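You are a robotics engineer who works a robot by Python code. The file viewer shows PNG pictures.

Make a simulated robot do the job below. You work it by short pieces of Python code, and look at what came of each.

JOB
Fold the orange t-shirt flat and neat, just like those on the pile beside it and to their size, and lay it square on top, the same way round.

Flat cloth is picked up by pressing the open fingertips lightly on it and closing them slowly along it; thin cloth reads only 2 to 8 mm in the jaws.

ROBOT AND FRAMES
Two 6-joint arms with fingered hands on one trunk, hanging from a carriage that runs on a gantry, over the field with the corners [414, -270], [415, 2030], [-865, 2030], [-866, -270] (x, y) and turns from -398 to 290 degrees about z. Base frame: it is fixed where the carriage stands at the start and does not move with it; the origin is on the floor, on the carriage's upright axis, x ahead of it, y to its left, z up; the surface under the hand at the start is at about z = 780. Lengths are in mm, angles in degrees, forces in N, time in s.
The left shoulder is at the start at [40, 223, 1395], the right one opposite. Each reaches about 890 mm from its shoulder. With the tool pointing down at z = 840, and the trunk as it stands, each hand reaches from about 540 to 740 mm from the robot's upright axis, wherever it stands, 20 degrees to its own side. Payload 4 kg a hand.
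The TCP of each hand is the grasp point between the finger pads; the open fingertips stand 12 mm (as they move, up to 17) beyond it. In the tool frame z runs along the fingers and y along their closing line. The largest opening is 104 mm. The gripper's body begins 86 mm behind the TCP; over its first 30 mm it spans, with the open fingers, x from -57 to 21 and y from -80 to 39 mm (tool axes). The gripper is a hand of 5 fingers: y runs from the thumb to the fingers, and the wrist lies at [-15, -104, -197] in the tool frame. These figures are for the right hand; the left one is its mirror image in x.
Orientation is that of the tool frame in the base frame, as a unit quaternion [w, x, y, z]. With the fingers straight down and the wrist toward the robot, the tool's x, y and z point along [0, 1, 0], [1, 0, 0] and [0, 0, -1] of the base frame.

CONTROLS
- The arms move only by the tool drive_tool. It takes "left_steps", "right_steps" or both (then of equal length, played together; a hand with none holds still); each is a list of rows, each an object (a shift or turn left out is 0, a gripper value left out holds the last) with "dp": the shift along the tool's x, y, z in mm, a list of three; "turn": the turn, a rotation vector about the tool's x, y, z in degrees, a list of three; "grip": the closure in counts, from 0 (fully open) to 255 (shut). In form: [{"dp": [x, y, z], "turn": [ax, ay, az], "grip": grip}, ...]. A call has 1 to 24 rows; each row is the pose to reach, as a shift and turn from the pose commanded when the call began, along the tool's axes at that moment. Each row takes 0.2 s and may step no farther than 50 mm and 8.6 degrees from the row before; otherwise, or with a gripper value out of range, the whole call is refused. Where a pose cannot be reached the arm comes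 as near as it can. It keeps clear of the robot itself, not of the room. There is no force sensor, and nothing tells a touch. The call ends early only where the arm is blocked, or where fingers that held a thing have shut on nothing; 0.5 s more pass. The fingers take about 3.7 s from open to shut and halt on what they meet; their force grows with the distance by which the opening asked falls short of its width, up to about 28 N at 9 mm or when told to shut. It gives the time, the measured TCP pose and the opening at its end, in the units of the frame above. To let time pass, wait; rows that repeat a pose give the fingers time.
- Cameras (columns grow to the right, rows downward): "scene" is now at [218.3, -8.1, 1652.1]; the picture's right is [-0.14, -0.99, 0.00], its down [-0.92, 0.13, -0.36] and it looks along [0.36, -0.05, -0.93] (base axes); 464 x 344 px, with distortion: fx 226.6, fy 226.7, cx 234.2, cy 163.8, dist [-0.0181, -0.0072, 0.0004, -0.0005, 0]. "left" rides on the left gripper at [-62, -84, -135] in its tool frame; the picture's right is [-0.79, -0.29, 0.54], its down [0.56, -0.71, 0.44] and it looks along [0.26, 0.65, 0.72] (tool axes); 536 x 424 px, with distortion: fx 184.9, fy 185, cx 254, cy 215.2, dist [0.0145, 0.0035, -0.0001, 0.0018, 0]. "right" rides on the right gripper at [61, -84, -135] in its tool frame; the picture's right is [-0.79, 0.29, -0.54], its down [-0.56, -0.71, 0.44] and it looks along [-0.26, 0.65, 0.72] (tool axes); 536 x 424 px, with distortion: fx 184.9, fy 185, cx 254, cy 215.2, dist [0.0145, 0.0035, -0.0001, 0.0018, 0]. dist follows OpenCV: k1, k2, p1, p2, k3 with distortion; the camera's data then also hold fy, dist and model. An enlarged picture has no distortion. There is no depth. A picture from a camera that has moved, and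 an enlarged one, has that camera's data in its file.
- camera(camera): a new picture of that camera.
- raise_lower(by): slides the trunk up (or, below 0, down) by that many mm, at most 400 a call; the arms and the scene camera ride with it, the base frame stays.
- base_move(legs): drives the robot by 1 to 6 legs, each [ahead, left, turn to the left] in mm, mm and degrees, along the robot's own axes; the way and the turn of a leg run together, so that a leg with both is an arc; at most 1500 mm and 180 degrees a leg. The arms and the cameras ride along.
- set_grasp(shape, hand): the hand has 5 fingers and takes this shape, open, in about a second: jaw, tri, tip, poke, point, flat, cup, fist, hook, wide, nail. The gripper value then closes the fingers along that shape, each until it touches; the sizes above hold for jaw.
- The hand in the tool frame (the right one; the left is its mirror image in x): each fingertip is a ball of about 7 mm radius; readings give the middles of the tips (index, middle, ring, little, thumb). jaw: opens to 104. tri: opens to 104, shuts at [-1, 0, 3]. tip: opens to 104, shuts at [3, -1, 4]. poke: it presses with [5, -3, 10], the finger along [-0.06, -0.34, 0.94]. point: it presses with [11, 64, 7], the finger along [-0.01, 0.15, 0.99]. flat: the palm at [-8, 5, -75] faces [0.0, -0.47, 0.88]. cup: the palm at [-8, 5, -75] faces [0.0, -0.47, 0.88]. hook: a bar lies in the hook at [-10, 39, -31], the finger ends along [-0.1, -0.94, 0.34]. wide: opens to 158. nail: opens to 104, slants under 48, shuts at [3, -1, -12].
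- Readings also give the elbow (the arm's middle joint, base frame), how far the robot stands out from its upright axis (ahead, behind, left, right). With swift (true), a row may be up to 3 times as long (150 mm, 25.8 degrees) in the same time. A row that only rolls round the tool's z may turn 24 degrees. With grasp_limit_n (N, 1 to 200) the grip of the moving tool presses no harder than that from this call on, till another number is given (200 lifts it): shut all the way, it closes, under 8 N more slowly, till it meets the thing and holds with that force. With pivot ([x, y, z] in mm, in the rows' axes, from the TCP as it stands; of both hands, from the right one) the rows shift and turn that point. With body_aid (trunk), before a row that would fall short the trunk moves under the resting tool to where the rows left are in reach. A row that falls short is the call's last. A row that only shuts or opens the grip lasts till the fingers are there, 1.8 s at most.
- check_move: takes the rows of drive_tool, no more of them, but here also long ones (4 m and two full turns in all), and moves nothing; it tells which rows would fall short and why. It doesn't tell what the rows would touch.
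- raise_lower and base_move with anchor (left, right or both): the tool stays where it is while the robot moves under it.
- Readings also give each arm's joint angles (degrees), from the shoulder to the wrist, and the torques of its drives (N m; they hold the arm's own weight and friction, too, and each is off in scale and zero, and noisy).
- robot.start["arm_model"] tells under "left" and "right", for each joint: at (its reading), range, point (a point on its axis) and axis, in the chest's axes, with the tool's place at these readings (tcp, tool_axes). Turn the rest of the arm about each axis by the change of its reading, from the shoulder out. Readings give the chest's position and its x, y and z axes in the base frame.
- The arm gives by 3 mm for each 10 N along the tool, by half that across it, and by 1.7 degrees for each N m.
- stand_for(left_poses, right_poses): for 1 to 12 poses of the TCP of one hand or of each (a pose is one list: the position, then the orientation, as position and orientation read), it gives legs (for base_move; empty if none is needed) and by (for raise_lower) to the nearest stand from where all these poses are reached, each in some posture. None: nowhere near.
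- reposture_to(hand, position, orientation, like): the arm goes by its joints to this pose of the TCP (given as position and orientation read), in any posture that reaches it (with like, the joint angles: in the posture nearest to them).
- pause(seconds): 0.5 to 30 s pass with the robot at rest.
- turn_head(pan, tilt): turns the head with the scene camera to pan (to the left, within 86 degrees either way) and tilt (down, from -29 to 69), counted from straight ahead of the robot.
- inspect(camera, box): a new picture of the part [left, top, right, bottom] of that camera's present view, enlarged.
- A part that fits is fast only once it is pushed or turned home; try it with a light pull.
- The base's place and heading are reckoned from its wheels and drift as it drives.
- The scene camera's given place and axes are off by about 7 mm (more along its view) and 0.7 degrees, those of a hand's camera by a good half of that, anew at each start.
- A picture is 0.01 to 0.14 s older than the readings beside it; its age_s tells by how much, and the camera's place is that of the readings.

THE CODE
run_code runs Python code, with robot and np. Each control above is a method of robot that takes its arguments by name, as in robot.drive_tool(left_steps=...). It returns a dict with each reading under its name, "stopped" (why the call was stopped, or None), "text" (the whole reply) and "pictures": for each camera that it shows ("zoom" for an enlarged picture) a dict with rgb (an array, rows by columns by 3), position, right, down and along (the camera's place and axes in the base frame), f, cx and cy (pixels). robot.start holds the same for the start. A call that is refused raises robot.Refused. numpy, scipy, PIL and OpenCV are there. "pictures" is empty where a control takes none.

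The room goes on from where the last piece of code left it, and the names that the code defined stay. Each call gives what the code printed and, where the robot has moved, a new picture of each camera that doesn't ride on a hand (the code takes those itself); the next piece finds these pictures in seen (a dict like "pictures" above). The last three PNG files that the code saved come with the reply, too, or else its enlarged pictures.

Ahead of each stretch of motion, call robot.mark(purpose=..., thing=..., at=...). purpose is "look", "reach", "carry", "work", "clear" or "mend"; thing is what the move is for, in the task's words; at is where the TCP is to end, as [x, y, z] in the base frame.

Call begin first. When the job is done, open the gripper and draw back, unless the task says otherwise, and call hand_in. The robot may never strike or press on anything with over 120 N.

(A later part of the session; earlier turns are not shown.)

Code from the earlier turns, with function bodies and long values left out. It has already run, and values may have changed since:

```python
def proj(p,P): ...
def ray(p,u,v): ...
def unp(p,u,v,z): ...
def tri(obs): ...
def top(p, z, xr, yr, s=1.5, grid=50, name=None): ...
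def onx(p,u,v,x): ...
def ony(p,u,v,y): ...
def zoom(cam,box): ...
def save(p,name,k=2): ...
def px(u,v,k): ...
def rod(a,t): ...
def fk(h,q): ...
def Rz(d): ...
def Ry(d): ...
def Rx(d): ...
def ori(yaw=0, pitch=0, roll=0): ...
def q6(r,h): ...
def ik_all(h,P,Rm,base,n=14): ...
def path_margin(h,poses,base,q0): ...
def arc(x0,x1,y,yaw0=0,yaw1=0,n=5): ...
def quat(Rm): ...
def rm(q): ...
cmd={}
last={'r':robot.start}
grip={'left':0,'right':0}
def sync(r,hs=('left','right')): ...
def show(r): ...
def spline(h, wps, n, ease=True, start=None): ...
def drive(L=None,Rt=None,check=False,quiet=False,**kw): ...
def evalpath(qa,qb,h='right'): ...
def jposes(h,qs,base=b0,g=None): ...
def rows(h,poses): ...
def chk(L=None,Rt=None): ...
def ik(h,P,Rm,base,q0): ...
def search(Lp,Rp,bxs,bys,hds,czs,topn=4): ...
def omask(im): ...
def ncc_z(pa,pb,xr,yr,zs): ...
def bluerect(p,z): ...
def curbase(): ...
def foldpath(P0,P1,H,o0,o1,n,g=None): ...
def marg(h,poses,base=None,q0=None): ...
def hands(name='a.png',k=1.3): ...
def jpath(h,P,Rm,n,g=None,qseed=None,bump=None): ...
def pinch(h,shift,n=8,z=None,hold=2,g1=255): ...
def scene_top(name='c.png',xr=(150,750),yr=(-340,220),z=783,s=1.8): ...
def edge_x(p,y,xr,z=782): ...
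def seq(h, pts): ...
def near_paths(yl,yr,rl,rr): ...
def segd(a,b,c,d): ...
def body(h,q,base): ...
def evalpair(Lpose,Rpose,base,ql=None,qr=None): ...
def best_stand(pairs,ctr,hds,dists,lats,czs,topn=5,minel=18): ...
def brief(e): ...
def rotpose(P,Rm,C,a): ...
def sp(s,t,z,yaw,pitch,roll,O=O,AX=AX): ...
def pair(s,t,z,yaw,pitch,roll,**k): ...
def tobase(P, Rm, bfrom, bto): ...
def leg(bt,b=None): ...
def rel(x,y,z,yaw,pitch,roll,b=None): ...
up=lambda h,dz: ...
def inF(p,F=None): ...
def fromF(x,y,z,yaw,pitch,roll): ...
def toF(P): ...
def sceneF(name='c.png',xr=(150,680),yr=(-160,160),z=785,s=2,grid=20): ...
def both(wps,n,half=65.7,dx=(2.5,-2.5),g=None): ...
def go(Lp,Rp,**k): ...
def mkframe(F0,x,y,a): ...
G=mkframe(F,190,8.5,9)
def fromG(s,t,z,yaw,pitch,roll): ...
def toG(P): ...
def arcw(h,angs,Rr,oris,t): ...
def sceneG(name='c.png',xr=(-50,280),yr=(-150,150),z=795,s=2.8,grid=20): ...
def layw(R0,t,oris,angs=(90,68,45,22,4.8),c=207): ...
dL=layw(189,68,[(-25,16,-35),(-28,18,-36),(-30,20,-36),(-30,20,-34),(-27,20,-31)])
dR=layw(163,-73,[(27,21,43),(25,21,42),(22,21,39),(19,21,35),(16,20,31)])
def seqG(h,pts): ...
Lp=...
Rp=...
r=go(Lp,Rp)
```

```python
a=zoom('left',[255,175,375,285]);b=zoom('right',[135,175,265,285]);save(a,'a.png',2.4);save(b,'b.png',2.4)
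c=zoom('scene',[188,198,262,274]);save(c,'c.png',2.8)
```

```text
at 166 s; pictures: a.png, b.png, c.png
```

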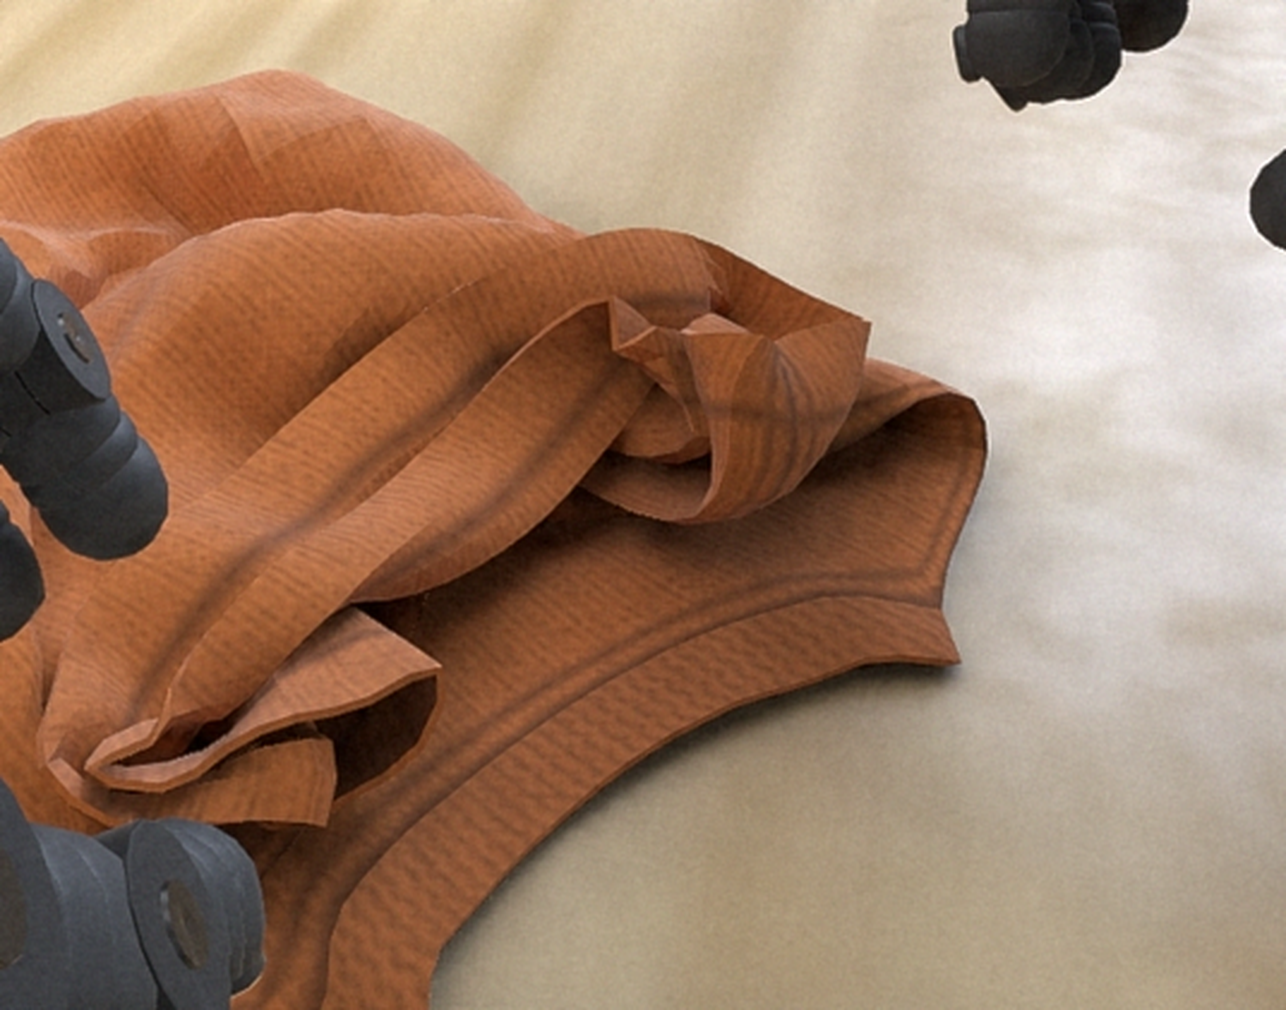

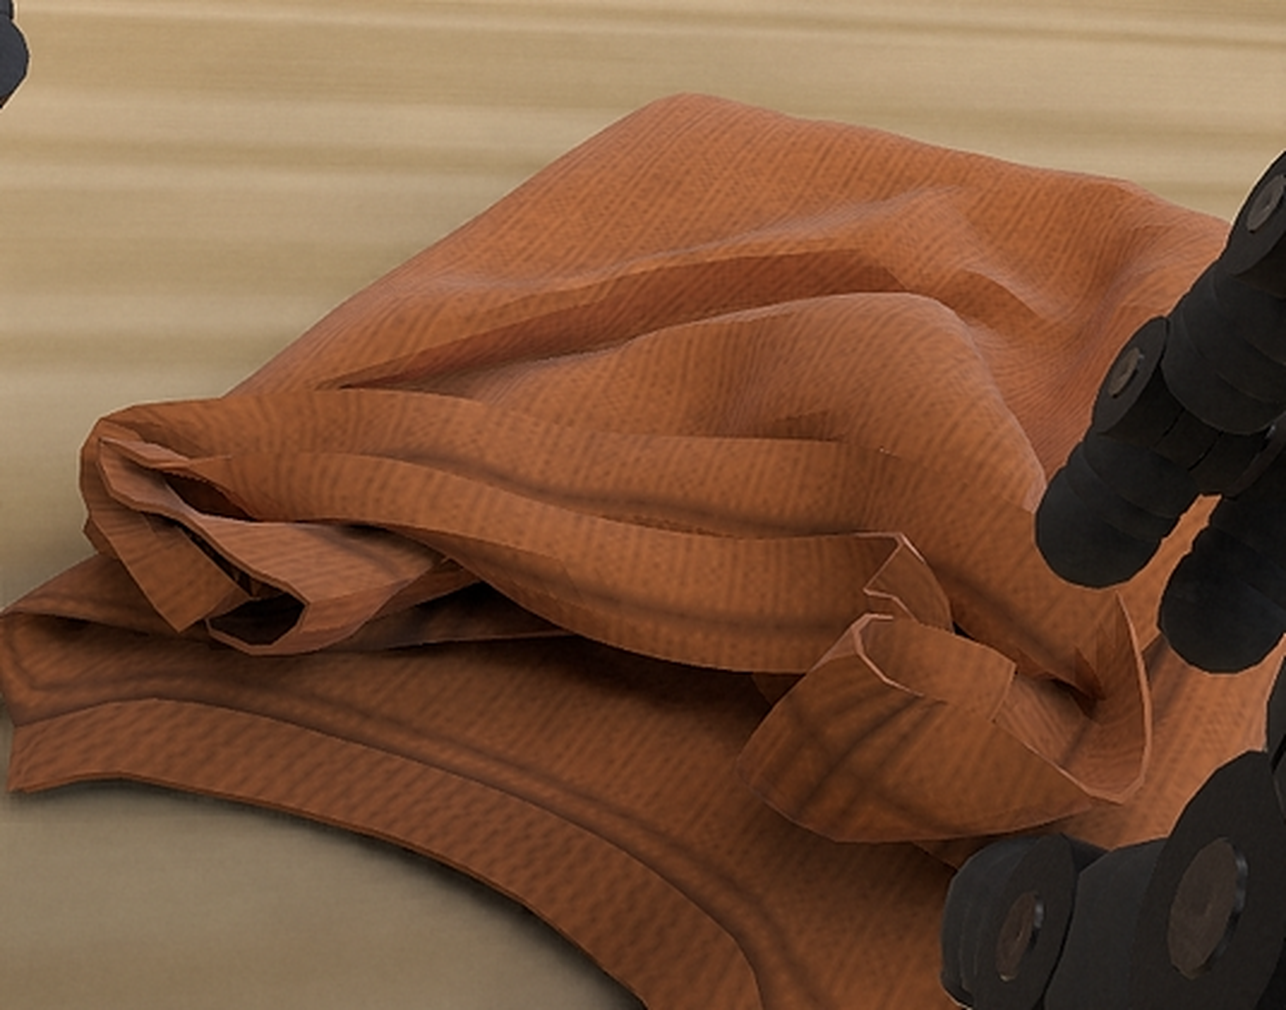

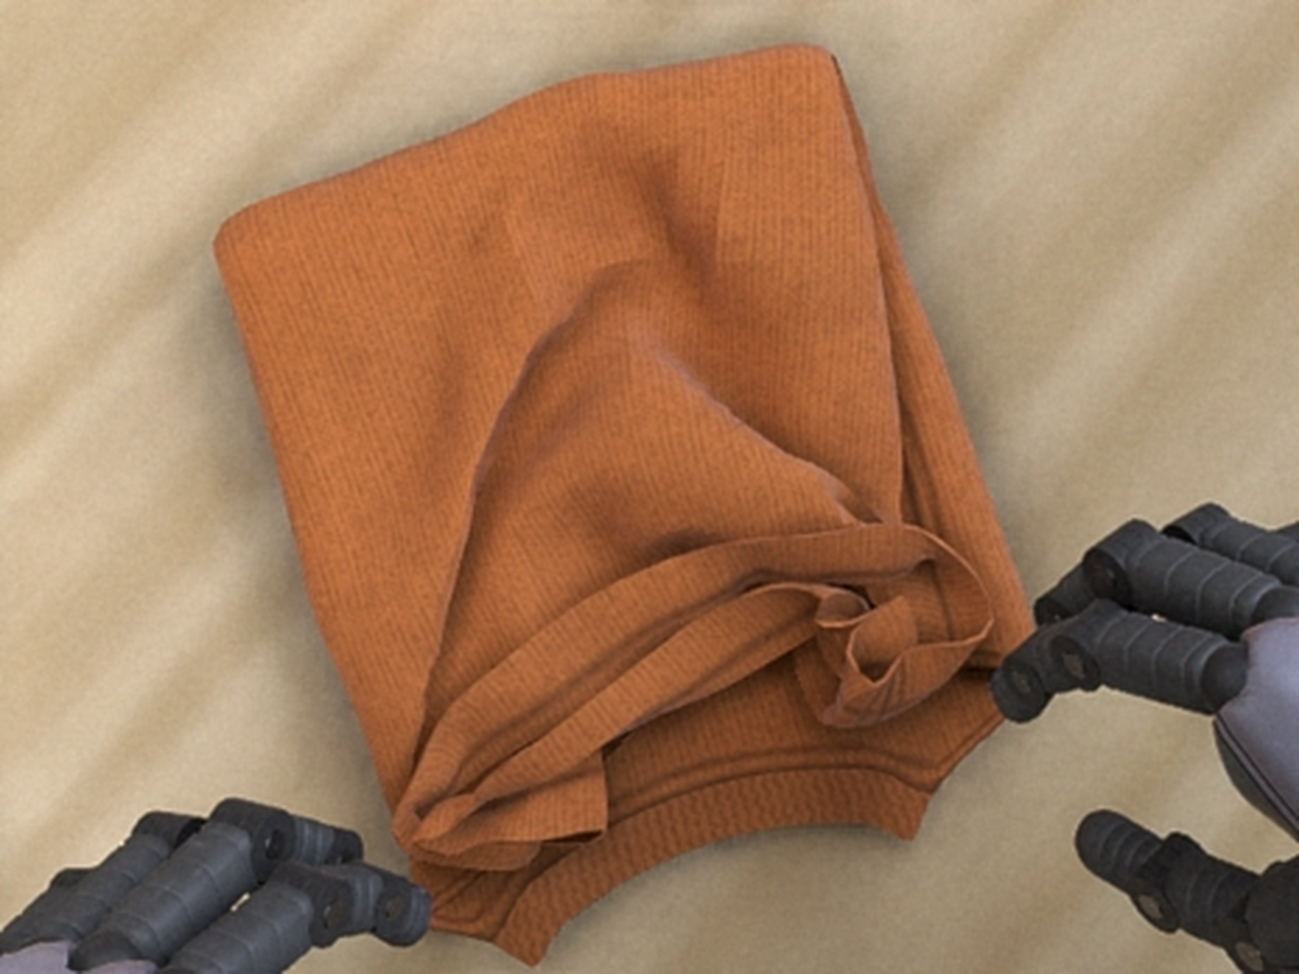

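```python
for n,uvb,uvc in [('lower layer corner',(905,535),(822,592)),('cup rim right',(1140,790),(990,640)),('left flap corner',(305,605),(606,830)),('swag peak',(900,295),(650,345)),('collar tip',(12,790),(535,966)),('crease left corner',(680,95),(235,225))]:
    X,e=tri([(b,*px(*uvb,2.4)),(c,*px(*uvc,2.8))]);print(n,toG(X),np.round(e,1))
for n,uva,uvc in [('lower layer corner',(611,299),(822,592)),('cup rim right',(870,320),(990,640)),('left flap corner',(438,668),(606,830)),('collar tip',(960,662),(912,840)),('swag peak',(330,213),(680,370)),('crease right corner',(275,72),(815,50))]:
    X,e=tri([(a,*px(*uva,2.4)),(c,*px(*uvc,2.8))]);print('L',n,toG(X),np.round(e,1))
def baseG(s,t=0,cz=1394.9,da=0):
    xy=np.array(G[:2])+Rz(G[2])[:2,:2]@[s,t];return (float(xy[0]),float(xy[1]),G[2]+da,cz)
for sb in (-500,-530,-560):
    bb=baseG(sb);print(np.round(bb))
    for yaw,pit,roll,t0 in ((22,0,25,34),(28,0,22,30),(25,3,28,30)):
        u=np.array([np.cos(np.radians(yaw)),-np.sin(np.radians(yaw))])
        p0=np.array([97,t0]);p1=p0-46*u
        print('   ',yaw,pit,roll,[(lambda e:(e['ml'],e['gap'],round(e['ql'][2])))(evalpair(fromG(p[0],p[1],806,-yaw,pit,-roll),fromG(p[0],-p[1],806,yaw,pit,roll),bb)) for p in (p0,p1)])
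    print('   P4',[(lambda e:(e['ml'],e['gap'],round(e['ql'][2])))(evalpair(fromG(s_,70,794,-yaw,pit,-roll),fromG(s_,-70,794,yaw,pit,roll),bb)) for s_,yaw,pit,roll in ((15,20,12,14),(15,25,12,14),(35,20,12,14))])
```

```text
lower layer corner [ 44.5 -42.1 821.2] [0.4 0.4]
cup rim right [ 20.4 -85.3 813. ] [3.4 3.4]
left flap corner [  4.7  30.5 807.9] [1.1 1.1]
swag peak [118.4 -10.  815.1] [5.7 5.7]
collar tip [-22.6  59.7 783.1] [1.3 1.3]
crease left corner [189.4  91.  804.2] [0.5 0.5]
L lower layer corner [ 44.3 -41.5 825.8] [0.2 0.2]
L cup rim right [ 21.1 -80.7 815.6] [2.1 2.1]
L left flap corner [  4.6  31.3 814.8] [0.6 0.6]
L collar tip [-22.2 -46.4 789.7] [1.2 1.2]
L swag peak [107.2 -25.8 824.7] [6. 6.]
L crease right corner [188.7 -83.6 812.2] [1.2 1.2]
[-131.  378.  -34. 1395.]
    22 0 25 [(6.8, 20, 38), (1.5, 55, 59)]
    28 0 22 [(7.8, 7, 33), (2.6, 50, 56)]
    25 3 28 [(9.1, 14, 35), (3.7, 52, 57)]
   P4 [(-1.8, 91, 76), (-0.2, 89, 76), (-1.2, 91, 72)]
[-155.  395.  -34. 1395.]
    22 0 25 [(np.float64(-10.85814221413084), 0, 2), (5.9, 55, 47)]
    28 0 22 [(np.float64(-16.16280420557062), 0, 2), (7.2, 50, 43)]
    25 3 28 [(np.float64(-15.803337050650061), 0, 7), (8.2, 52, 44)]
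   P4 [(-0.9, 91, 69), (0.7, 89, 69), (-0.3, 91, 64)]
[-180.  412.  -34. 1395.]
    22 0 25 [(np.float64(-36.00297776162577), 0, 26), (12.9, 55, 24)]
    28 0 22 [(np.float64(-41.399253746892114), 0, 26), (np.float64(-8.425119079888319), 0, 15)]
    25 3 28 [(np.float64(-36.87748301690862), 0, 30), (np.float64(-4.413666075622372), 0, 29)]
   P4 [(0.0, 91, 61), (1.5, 89, 60), (0.6, 91, 55)]
at 166 s; pictures: none, as the robot has not moved
```

```python
robot.mark(purpose='mend',thing='orange t-shirt, smooth the rolled hem',at=[float(v) for v in fromG(108,0,806,0,0,0)[0]])
bP=baseG(-487)
r=robot.base_move(legs=[leg(bP)]);sync(r);show(r)
sG=sceneG()
oLs=(-20,0,-27);oRs=(24,0,25)
Lp=spline('left',[fromG(20,60,875,-24,6,-29)+(235,),fromG(108,31,838,*oLs)+(240,)],16)
Rp=spline('right',[fromG(20,-62,875,24,6,28)+(235,),fromG(108,-36,838,*oRs)+(240,)],16)
print(marg('left',Lp),marg('right',Rp));print(chk(Lp,Rp)[0])
```

```text
t 168.5 stopped None base [-119.2, 368.2, -34.4] chest [-119.0, 369.5, 1394.9]
left [69.7, 358.6, 856.0] dev [0. 0. 0.] gap 29.7 q [-54.6, -2.4, 0.0, 123.5, 69.8, -35.2, -51.9] 
   tq [-5.45, -1.47, -3.0, 6.78, 0.26, -0.14, 0.15] tips [[-7.4, 21.8, 4.1], [9.9, 21.8, 4.1], [27.7, 22.9, 0.4], [48.6, 22.4, -12.1], [0.9, -22.1, 2.6]]
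right [-8.0, 188.7, 856.4] dev [0. 0. 0.] gap 27.5 q [-47.7, -3.0, 0.0, 122.7, 63.1, -43.6, -46.9] 
   tq [-4.84, 0.04, -0.19, 7.71, 0.3, 0.15, 0.0] tips [[7.0, 22.0, 3.7], [-9.6, 20.8, 3.9], [-28.1, 21.9, 0.7], [-49.0, 21.5, -12.4], [0.3, -22.0, 3.3]]
[8.4 7.3 6.2 5.1 4.2 3.5 2.8 2.4 2.  1.8 1.6 1.  0.5 0.3 1.8 3.3] [7.8 7.1 6.2 5.4 4.6 3.9 3.3 2.8 2.3 1.9 1.5 1.1 0.9 1.2 3.  4.5]
{}
at 168 s; pictures: scene, c.png
```

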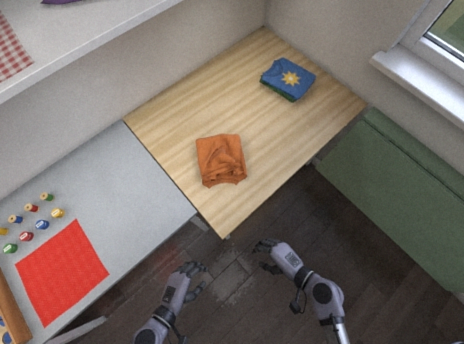

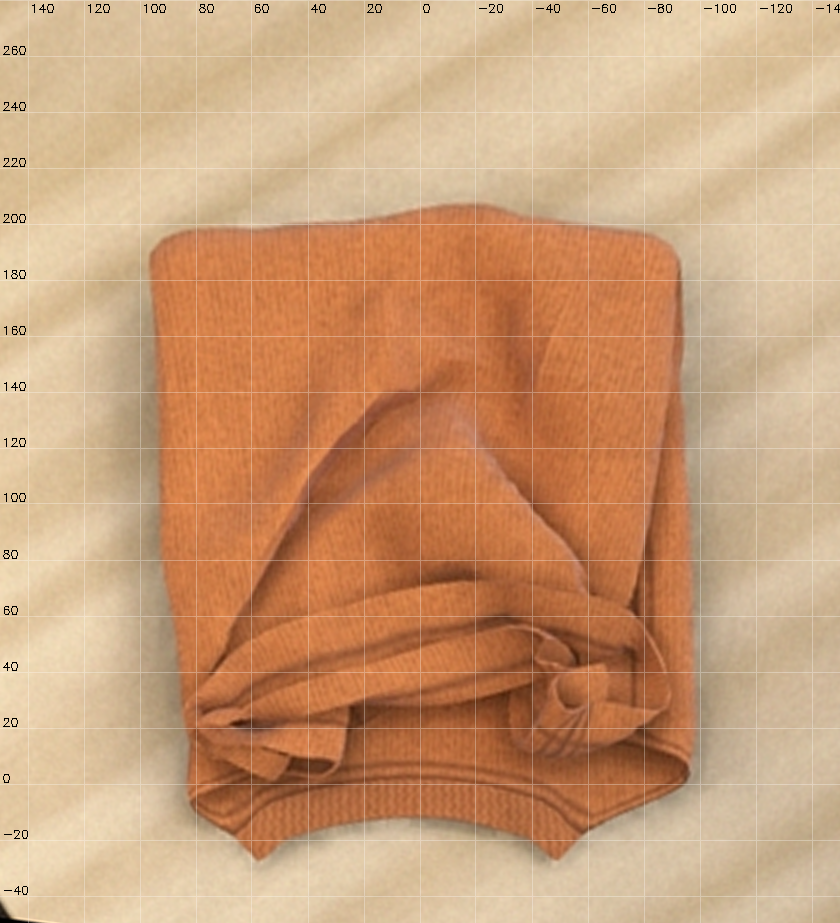

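```python
Lp=spline('left',[fromG(20,62,875,-25,6,-30)+(235,),fromG(106,32,840,-21,0,-28)+(240,),fromG(107,31,805.5,*oLs)+(240,)],20)
Rp=spline('right',[fromG(20,-64,875,25,6,29)+(235,),fromG(106,-37,840,24,0,26)+(240,),fromG(107,-36,804.5,*oRs)+(240,)],20)
print(marg('left',Lp),marg('right',Rp))
r=go(Lp,Rp)
if r:
    a=zoom('left',[200,160,420,380]);b=zoom('right',[100,160,320,380]);save(a,'a.png',2);save(b,'b.png',2);sG=sceneG()
```

```text
[8.6 7.9 7.1 6.4 5.7 5.1 4.6 4.2 3.8 3.4 3.1 2.9 2.7 2.  1.2 1.9 3.5 4.2 5.  6. ] [8.  7.6 7.  6.5 6.  5.5 5.  4.6 4.2 3.7 3.3 3.  2.6 1.9 1.4 2.9 4.4 5.2 6.2 7.3]
1.2 1.4
t 173.0 stopped None base [-119.6, 368.4, -34.4] chest [-118.9, 369.5, 1395.1]
left [388.7, 59.9, 806.3] dev [ 0.9 -0.7  0.8] gap 5.9 q [33.1, -10.5, 0.0, 40.4, 32.0, -46.3, -24.2] 
   tq [16.56, -3.47, -3.17, 5.65, -0.62, 0.24, 0.2] tips [[-6.2, 10.0, 3.9], [10.2, 9.5, 2.7], [26.6, 9.7, -0.6], [46.2, 12.1, -12.8], [-0.4, -11.1, 3.1]]
right [352.0, 5.1, 806.6] dev [ 2.  -0.2  2.1] gap 3.7 q [34.4, -9.9, 0.0, 38.9, 32.7, -47.8, -28.8] 
   tq [14.93, -2.36, -0.12, 6.37, -0.47, 0.16, -0.02] tips [[5.9, 8.4, 3.4], [-10.6, 8.5, 2.3], [-26.0, 5.4, 0.9], [-43.5, 6.8, -12.0], [0.5, -3.7, 2.4]]
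at 175 s; pictures: scene, a.png, b.png, c.png
```

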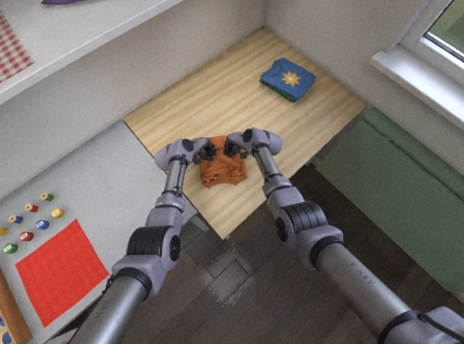

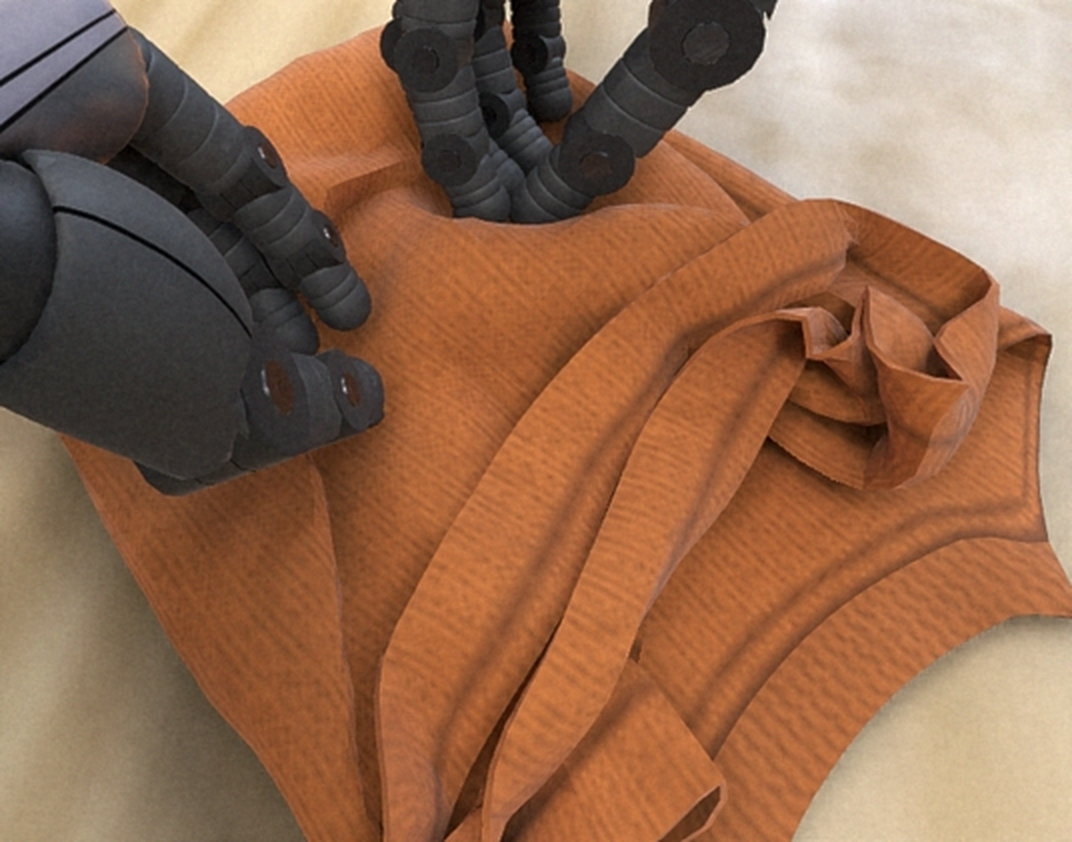

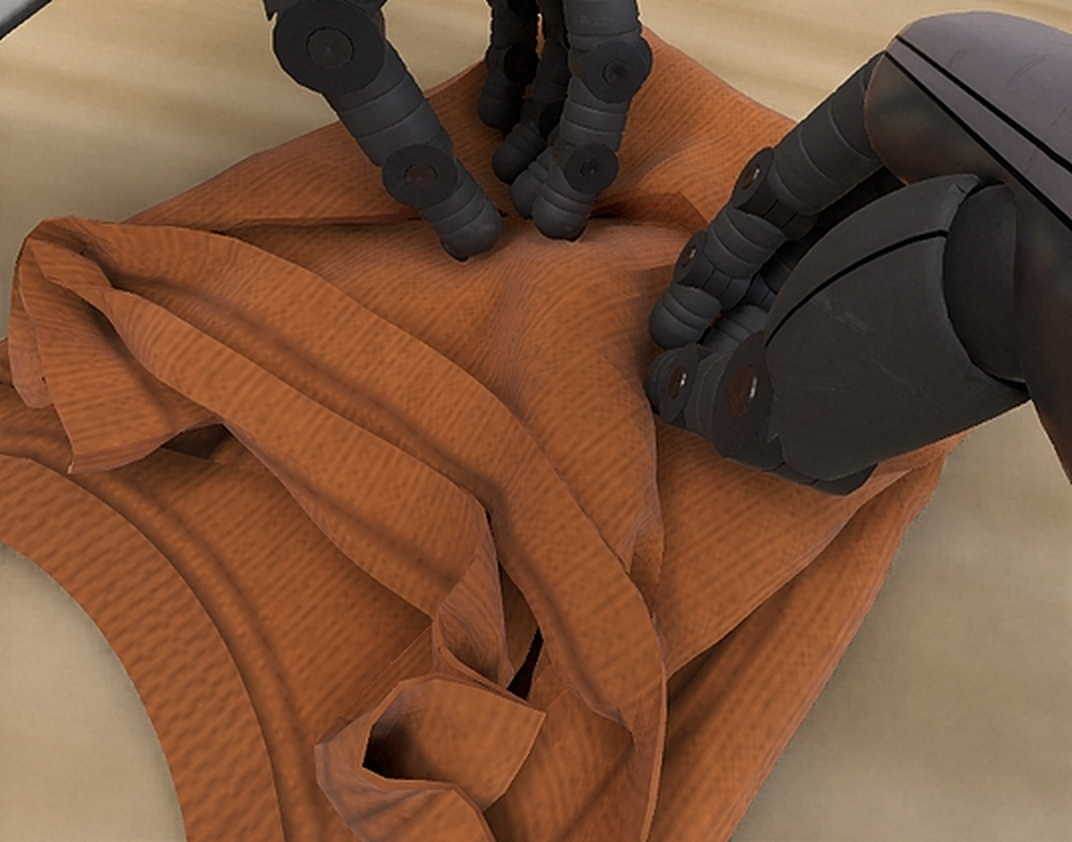

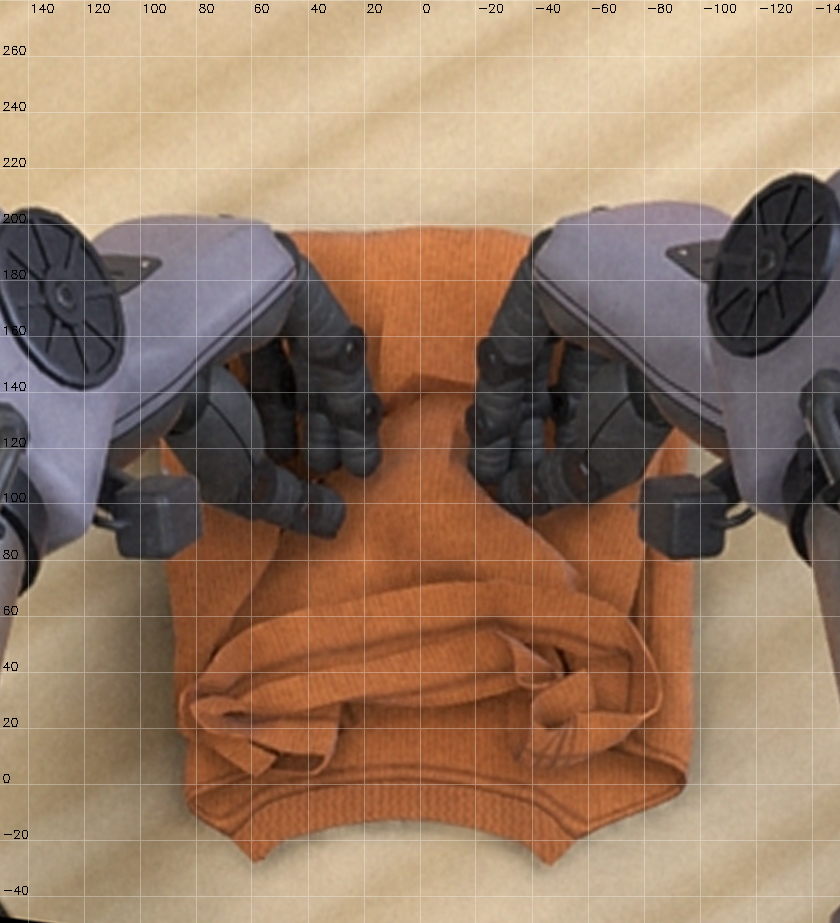

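```python
def spread(h,shift,n,g1,dz):
    out=pinch(h,shift,n=n,hold=1,g1=g1)
    return [(p+np.array([0,0,dz*min(1,(i+1)/n)]),o_,g) for i,(p,o_,g) in enumerate(out)]
Lp=spread('left',-48,18,0,1.2);Rp=spread('right',-50,18,0,2.2)
r=go(Lp,Rp)
if r:
    a=zoom('left',[200,160,460,420]);b=zoom('right',[60,160,320,420]);save(a,'a.png',2);save(b,'b.png',2);sG=sceneG()
```

```text
1.1 2.2
t 179.5 stopped None base [-119.6, 368.5, -34.4] chest [-119.2, 369.7, 1394.9]
left [360.6, 99.4, 807.3] dev [ 0.7 -0.2  0.6] gap 94.2 q [20.4, -10.4, 0.0, 60.9, 28.6, -54.1, -21.2] 
   tq [14.45, -3.63, -3.17, 6.06, -0.31, 0.24, 0.23] tips [[-11.2, 54.1, 2.7], [10.2, 53.8, 3.7], [30.5, 59.1, -0.7], [54.2, 52.3, -17.0], [-0.3, -56.1, 2.8]]
right [300.8, 14.4, 807.4] dev [0.  0.1 0.7] gap 85.4 q [21.1, -9.3, 0.0, 60.9, 29.5, -56.5, -25.3] 
   tq [13.17, -2.31, -0.17, 7.27, -0.28, 0.47, 0.02] tips [[9.5, 49.3, 3.9], [-10.0, 50.2, 4.5], [-30.2, 54.7, -1.4], [-53.1, 44.9, -13.8], [-0.1, -50.1, 2.8]]
at 182 s; pictures: scene, a.png, b.png, c.png
```

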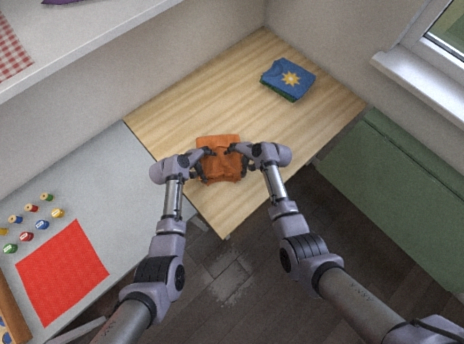

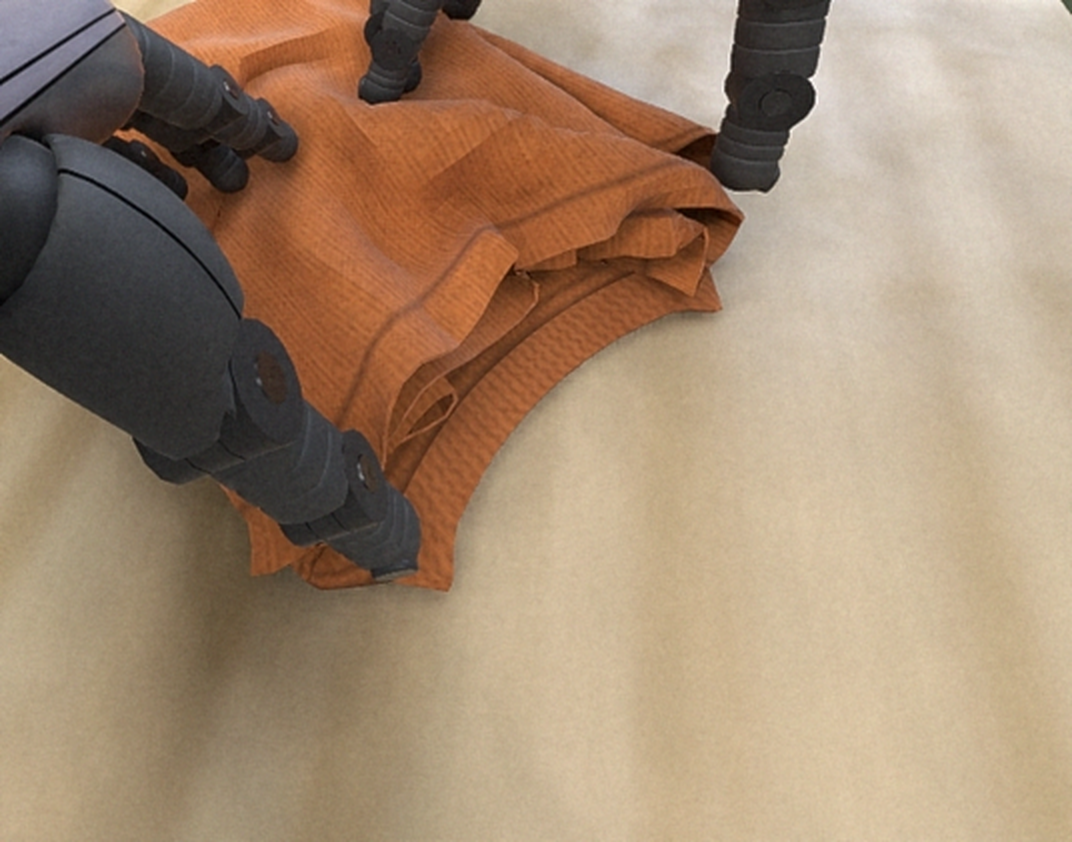

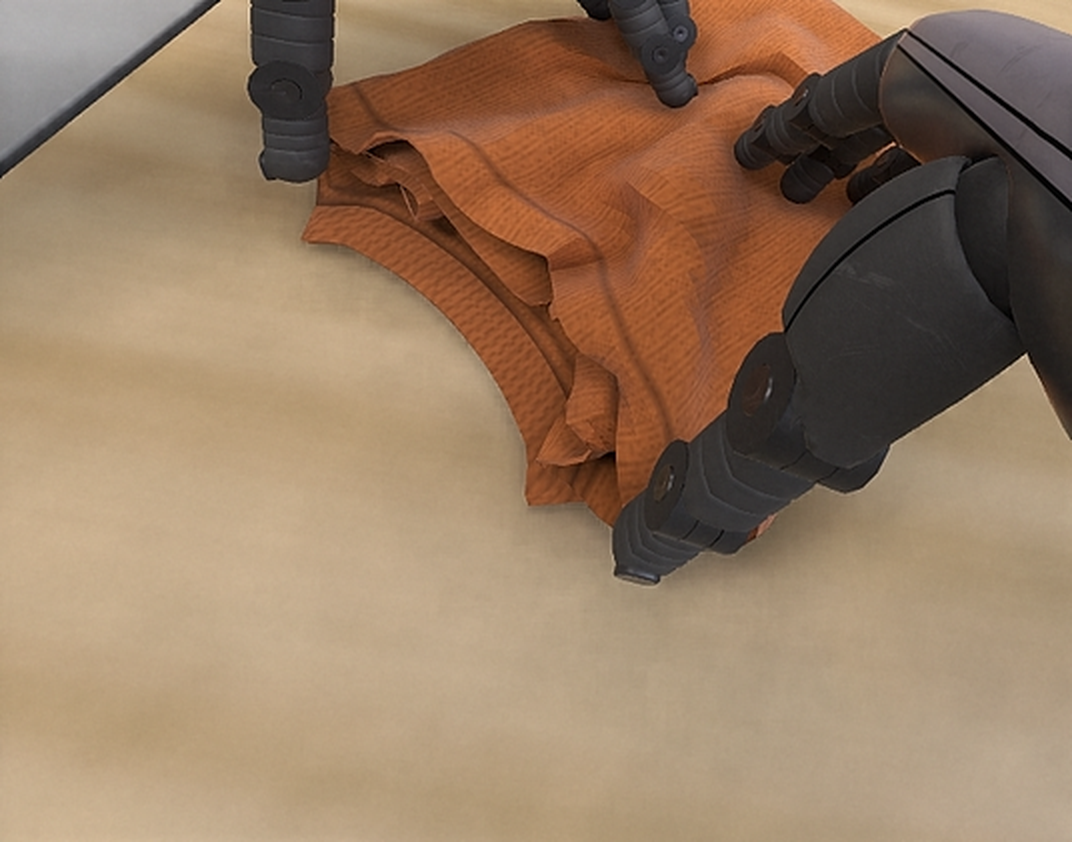

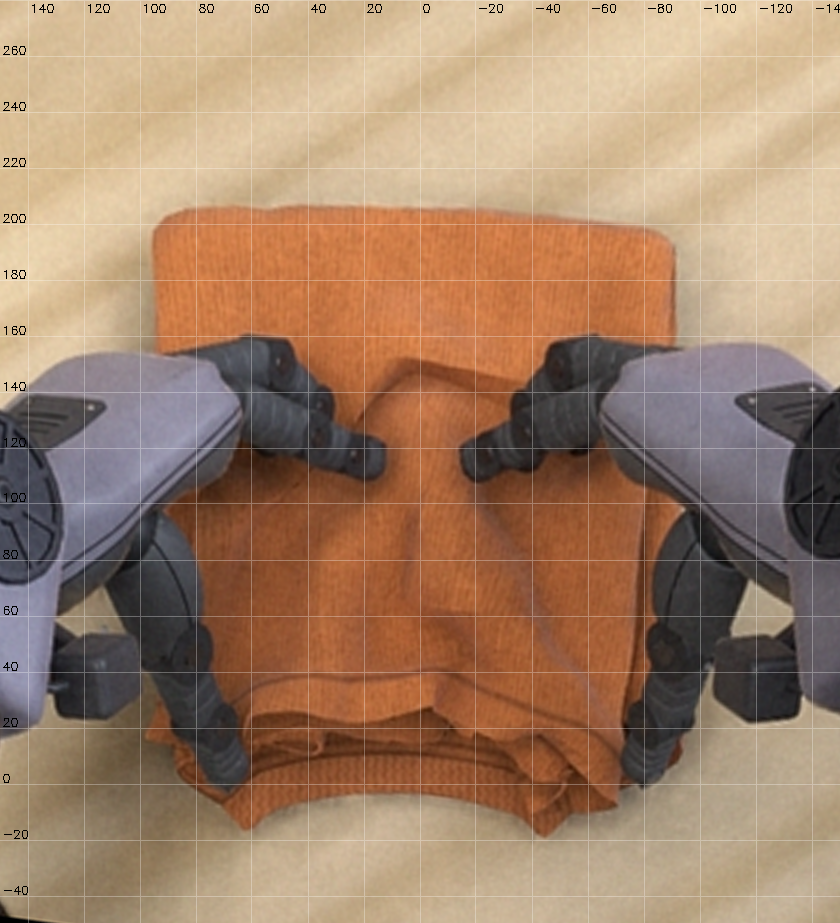

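```python
robot.mark(purpose='reach',thing='orange t-shirt, both shoulder corners',at=[float(v) for v in fromG(25,0,800,0,0,0)[0]])
Lp=spline('left',[(cmd['left'][0]+[0,0,22],ori(G[2]-21,2,-28),None),fromG(75,76,850,-22,10,-22)+(110,)],9)
Rp=spline('right',[(cmd['right'][0]+[0,0,22],ori(G[2]+24,2,26),None),fromG(75,-76,850,22,10,22)+(110,)],9)
r=go(Lp,Rp)
if r:
    r=robot.base_move(legs=[leg(baseG(-555))]);sync(r);show(r)
    a=zoom('left',[220,160,480,400]);b=zoom('right',[60,160,320,400]);save(a,'a.png',2);save(b,'b.png',2);sG=sceneG()
```

```text
0.7 1.7
t 184.4 stopped None base [-119.6, 368.4, -34.4] chest [-119.4, 369.7, 1394.9]
left [386.3, 116.3, 849.2] dev [-0.5  0.5 -0.8] gap 55.0 q [14.4, -9.2, 0.0, 75.8, 28.6, -53.6, -22.8] 
   tq [14.88, -4.2, -3.06, 7.31, -0.23, 0.49, 0.19] tips [[-8.8, 33.5, 4.7], [9.2, 34.3, 4.2], [28.6, 36.2, -0.6], [50.0, 37.2, -11.9], [0.3, -33.8, 3.8]]
right [300.4, -9.0, 850.7] dev [-0.6  0.6  0.7] gap 62.0 q [14.0, -9.1, 0.0, 76.5, 28.6, -53.5, -22.7] 
   tq [12.6, -2.49, -0.33, 8.42, -0.26, 0.58, 0.05] tips [[8.9, 37.6, 5.3], [-9.8, 36.9, 4.9], [-28.9, 37.2, 0.5], [-50.6, 37.2, -12.8], [0.1, -37.9, 3.1]]
t 185.8 stopped None base [-170.9, 408.5, -34.4] chest [-173.5, 407.0, 1394.9]
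left [331.9, 152.3, 849.2] dev [0. 0. 0.] gap 58.3 q [14.4, -9.2, 0.0, 75.7, 28.7, -53.4, -22.9] 
   tq [14.85, -3.63, -3.05, 7.5, -0.17, 0.41, 0.2] tips [[-9.1, 36.2, 4.6], [9.9, 37.2, 4.5], [28.6, 36.2, -0.6], [50.0, 37.2, -11.9], [0.2, -36.7, 3.8]]
right [246.1, 27.5, 850.9] dev [0. 0. 0.] gap 60.1 q [14.1, -9.1, 0.0, 76.5, 28.6, -53.6, -22.7] 
   tq [13.35, -2.0, -0.24, 8.4, -0.17, 0.59, -0.01] tips [[8.8, 37.1, 5.4], [-9.8, 36.9, 4.9], [-28.9, 37.2, 0.5], [-50.6, 37.2, -12.8], [-0.3, -37.6, 3.4]]
at 186 s; pictures: scene, a.png, b.png, c.png
```

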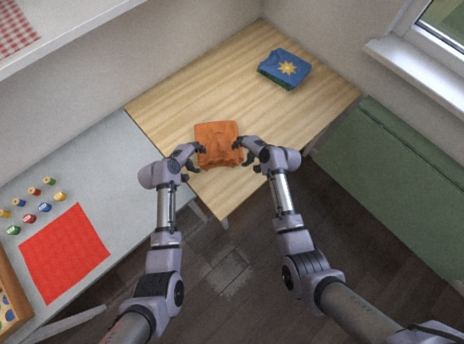

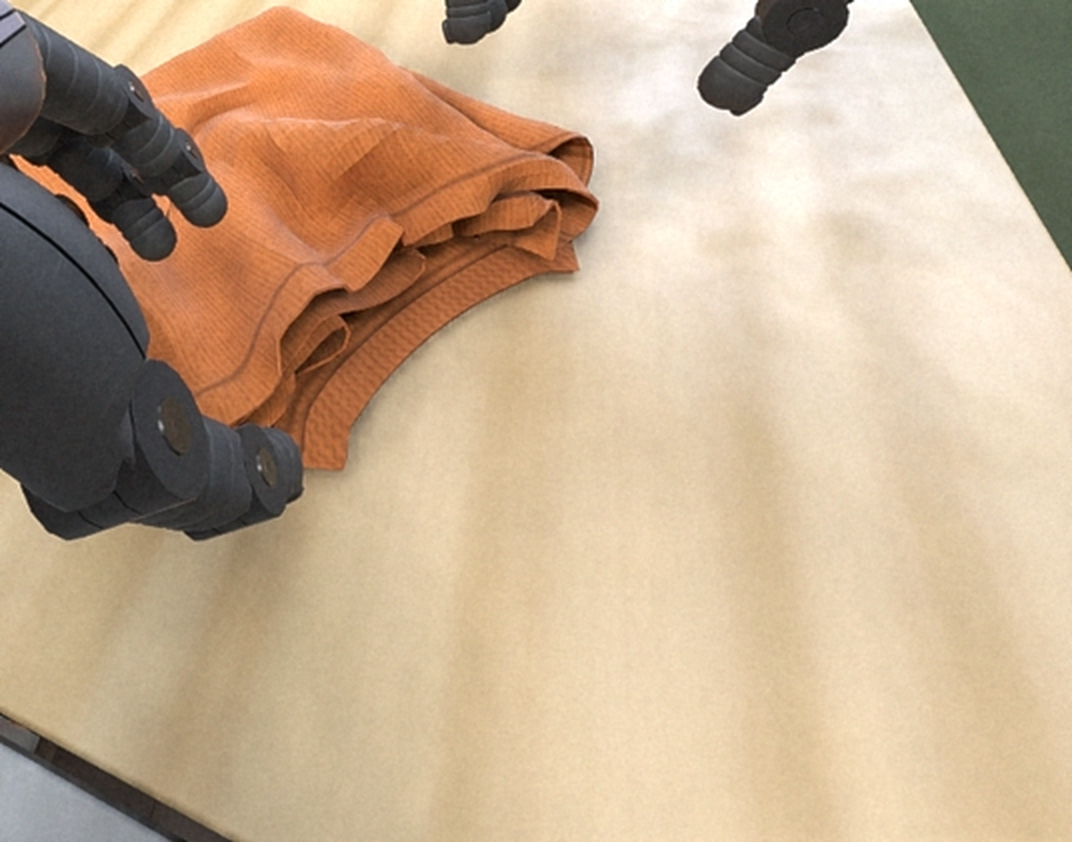

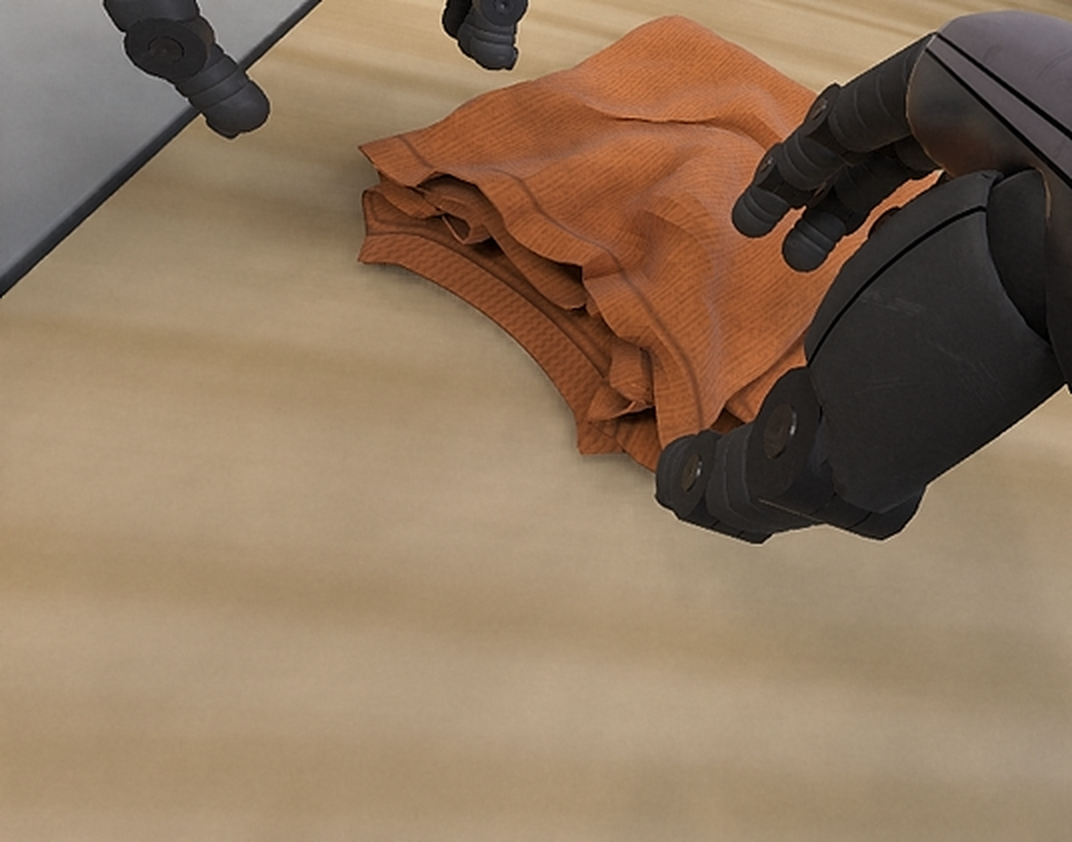

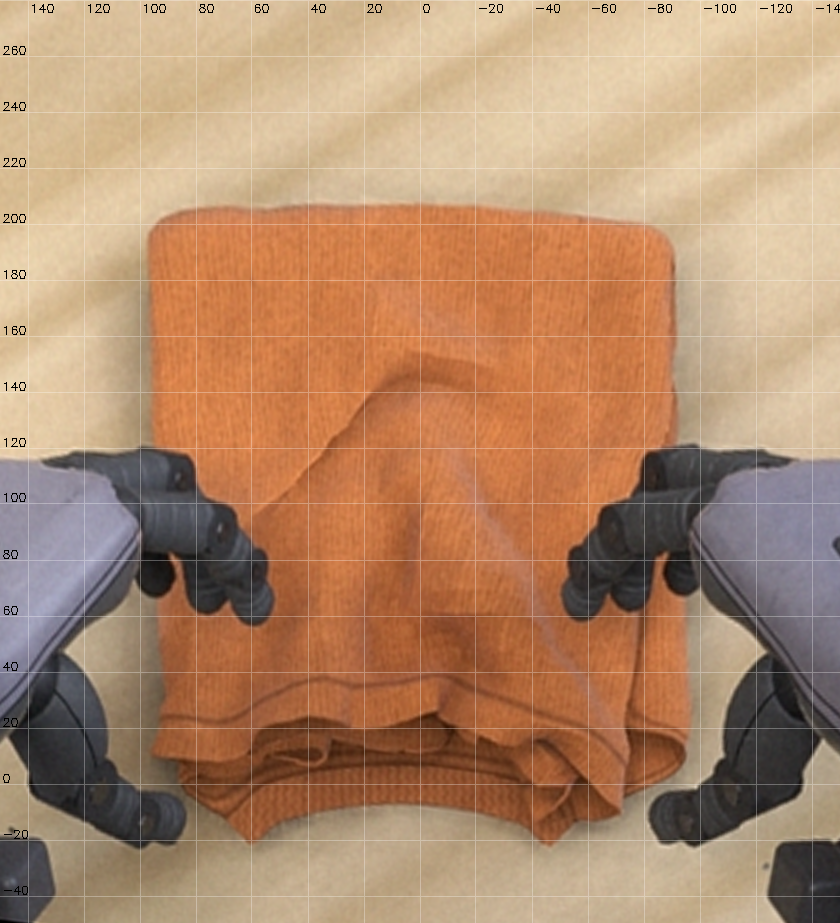

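```python
r=robot.camera(camera='scene');save(r['pictures']['scene'],'a.png',2)
zz=sceneG('c.png',xr=(-80,260),yr=(-170,170),z=795,s=2.6)
show(last['r']);print(G,curbase())
for h in cmd: print(h,toG(cmd[h][0]),grip[h])
```

```text
t 185.8 stopped None base [-170.9, 408.5, -34.4] chest [-173.5, 407.0, 1394.9]
left [331.9, 152.3, 849.2] dev [0. 0. 0.] gap 58.3 q [14.4, -9.2, 0.0, 75.7, 28.7, -53.4, -22.9] 
   tq [14.85, -3.63, -3.05, 7.5, -0.17, 0.41, 0.2] tips [[-9.1, 36.2, 4.6], [9.9, 37.2, 4.5], [28.6, 36.2, -0.6], [50.0, 37.2, -11.9], [0.2, -36.7, 3.8]]
right [246.1, 27.5, 850.9] dev [0. 0. 0.] gap 60.1 q [14.1, -9.1, 0.0, 76.5, 28.6, -53.6, -22.7] 
   tq [13.35, -2.0, -0.24, 8.4, -0.17, 0.59, -0.01] tips [[8.8, 37.1, 5.4], [-9.8, 36.9, 4.9], [-28.9, 37.2, 0.5], [-50.6, 37.2, -12.8], [-0.3, -37.6, 3.4]]
(281.99950361252866, 95.44091163060156, -34.395359627852855, 1394.9) (-173.5, 407.0, -34.33206359261246, 1394.9)
left [  9.1  75.1 849.2] 110.0
right [  8.8 -76.3 850.9] 110.0
at 186 s; pictures: a.png, c.png
```

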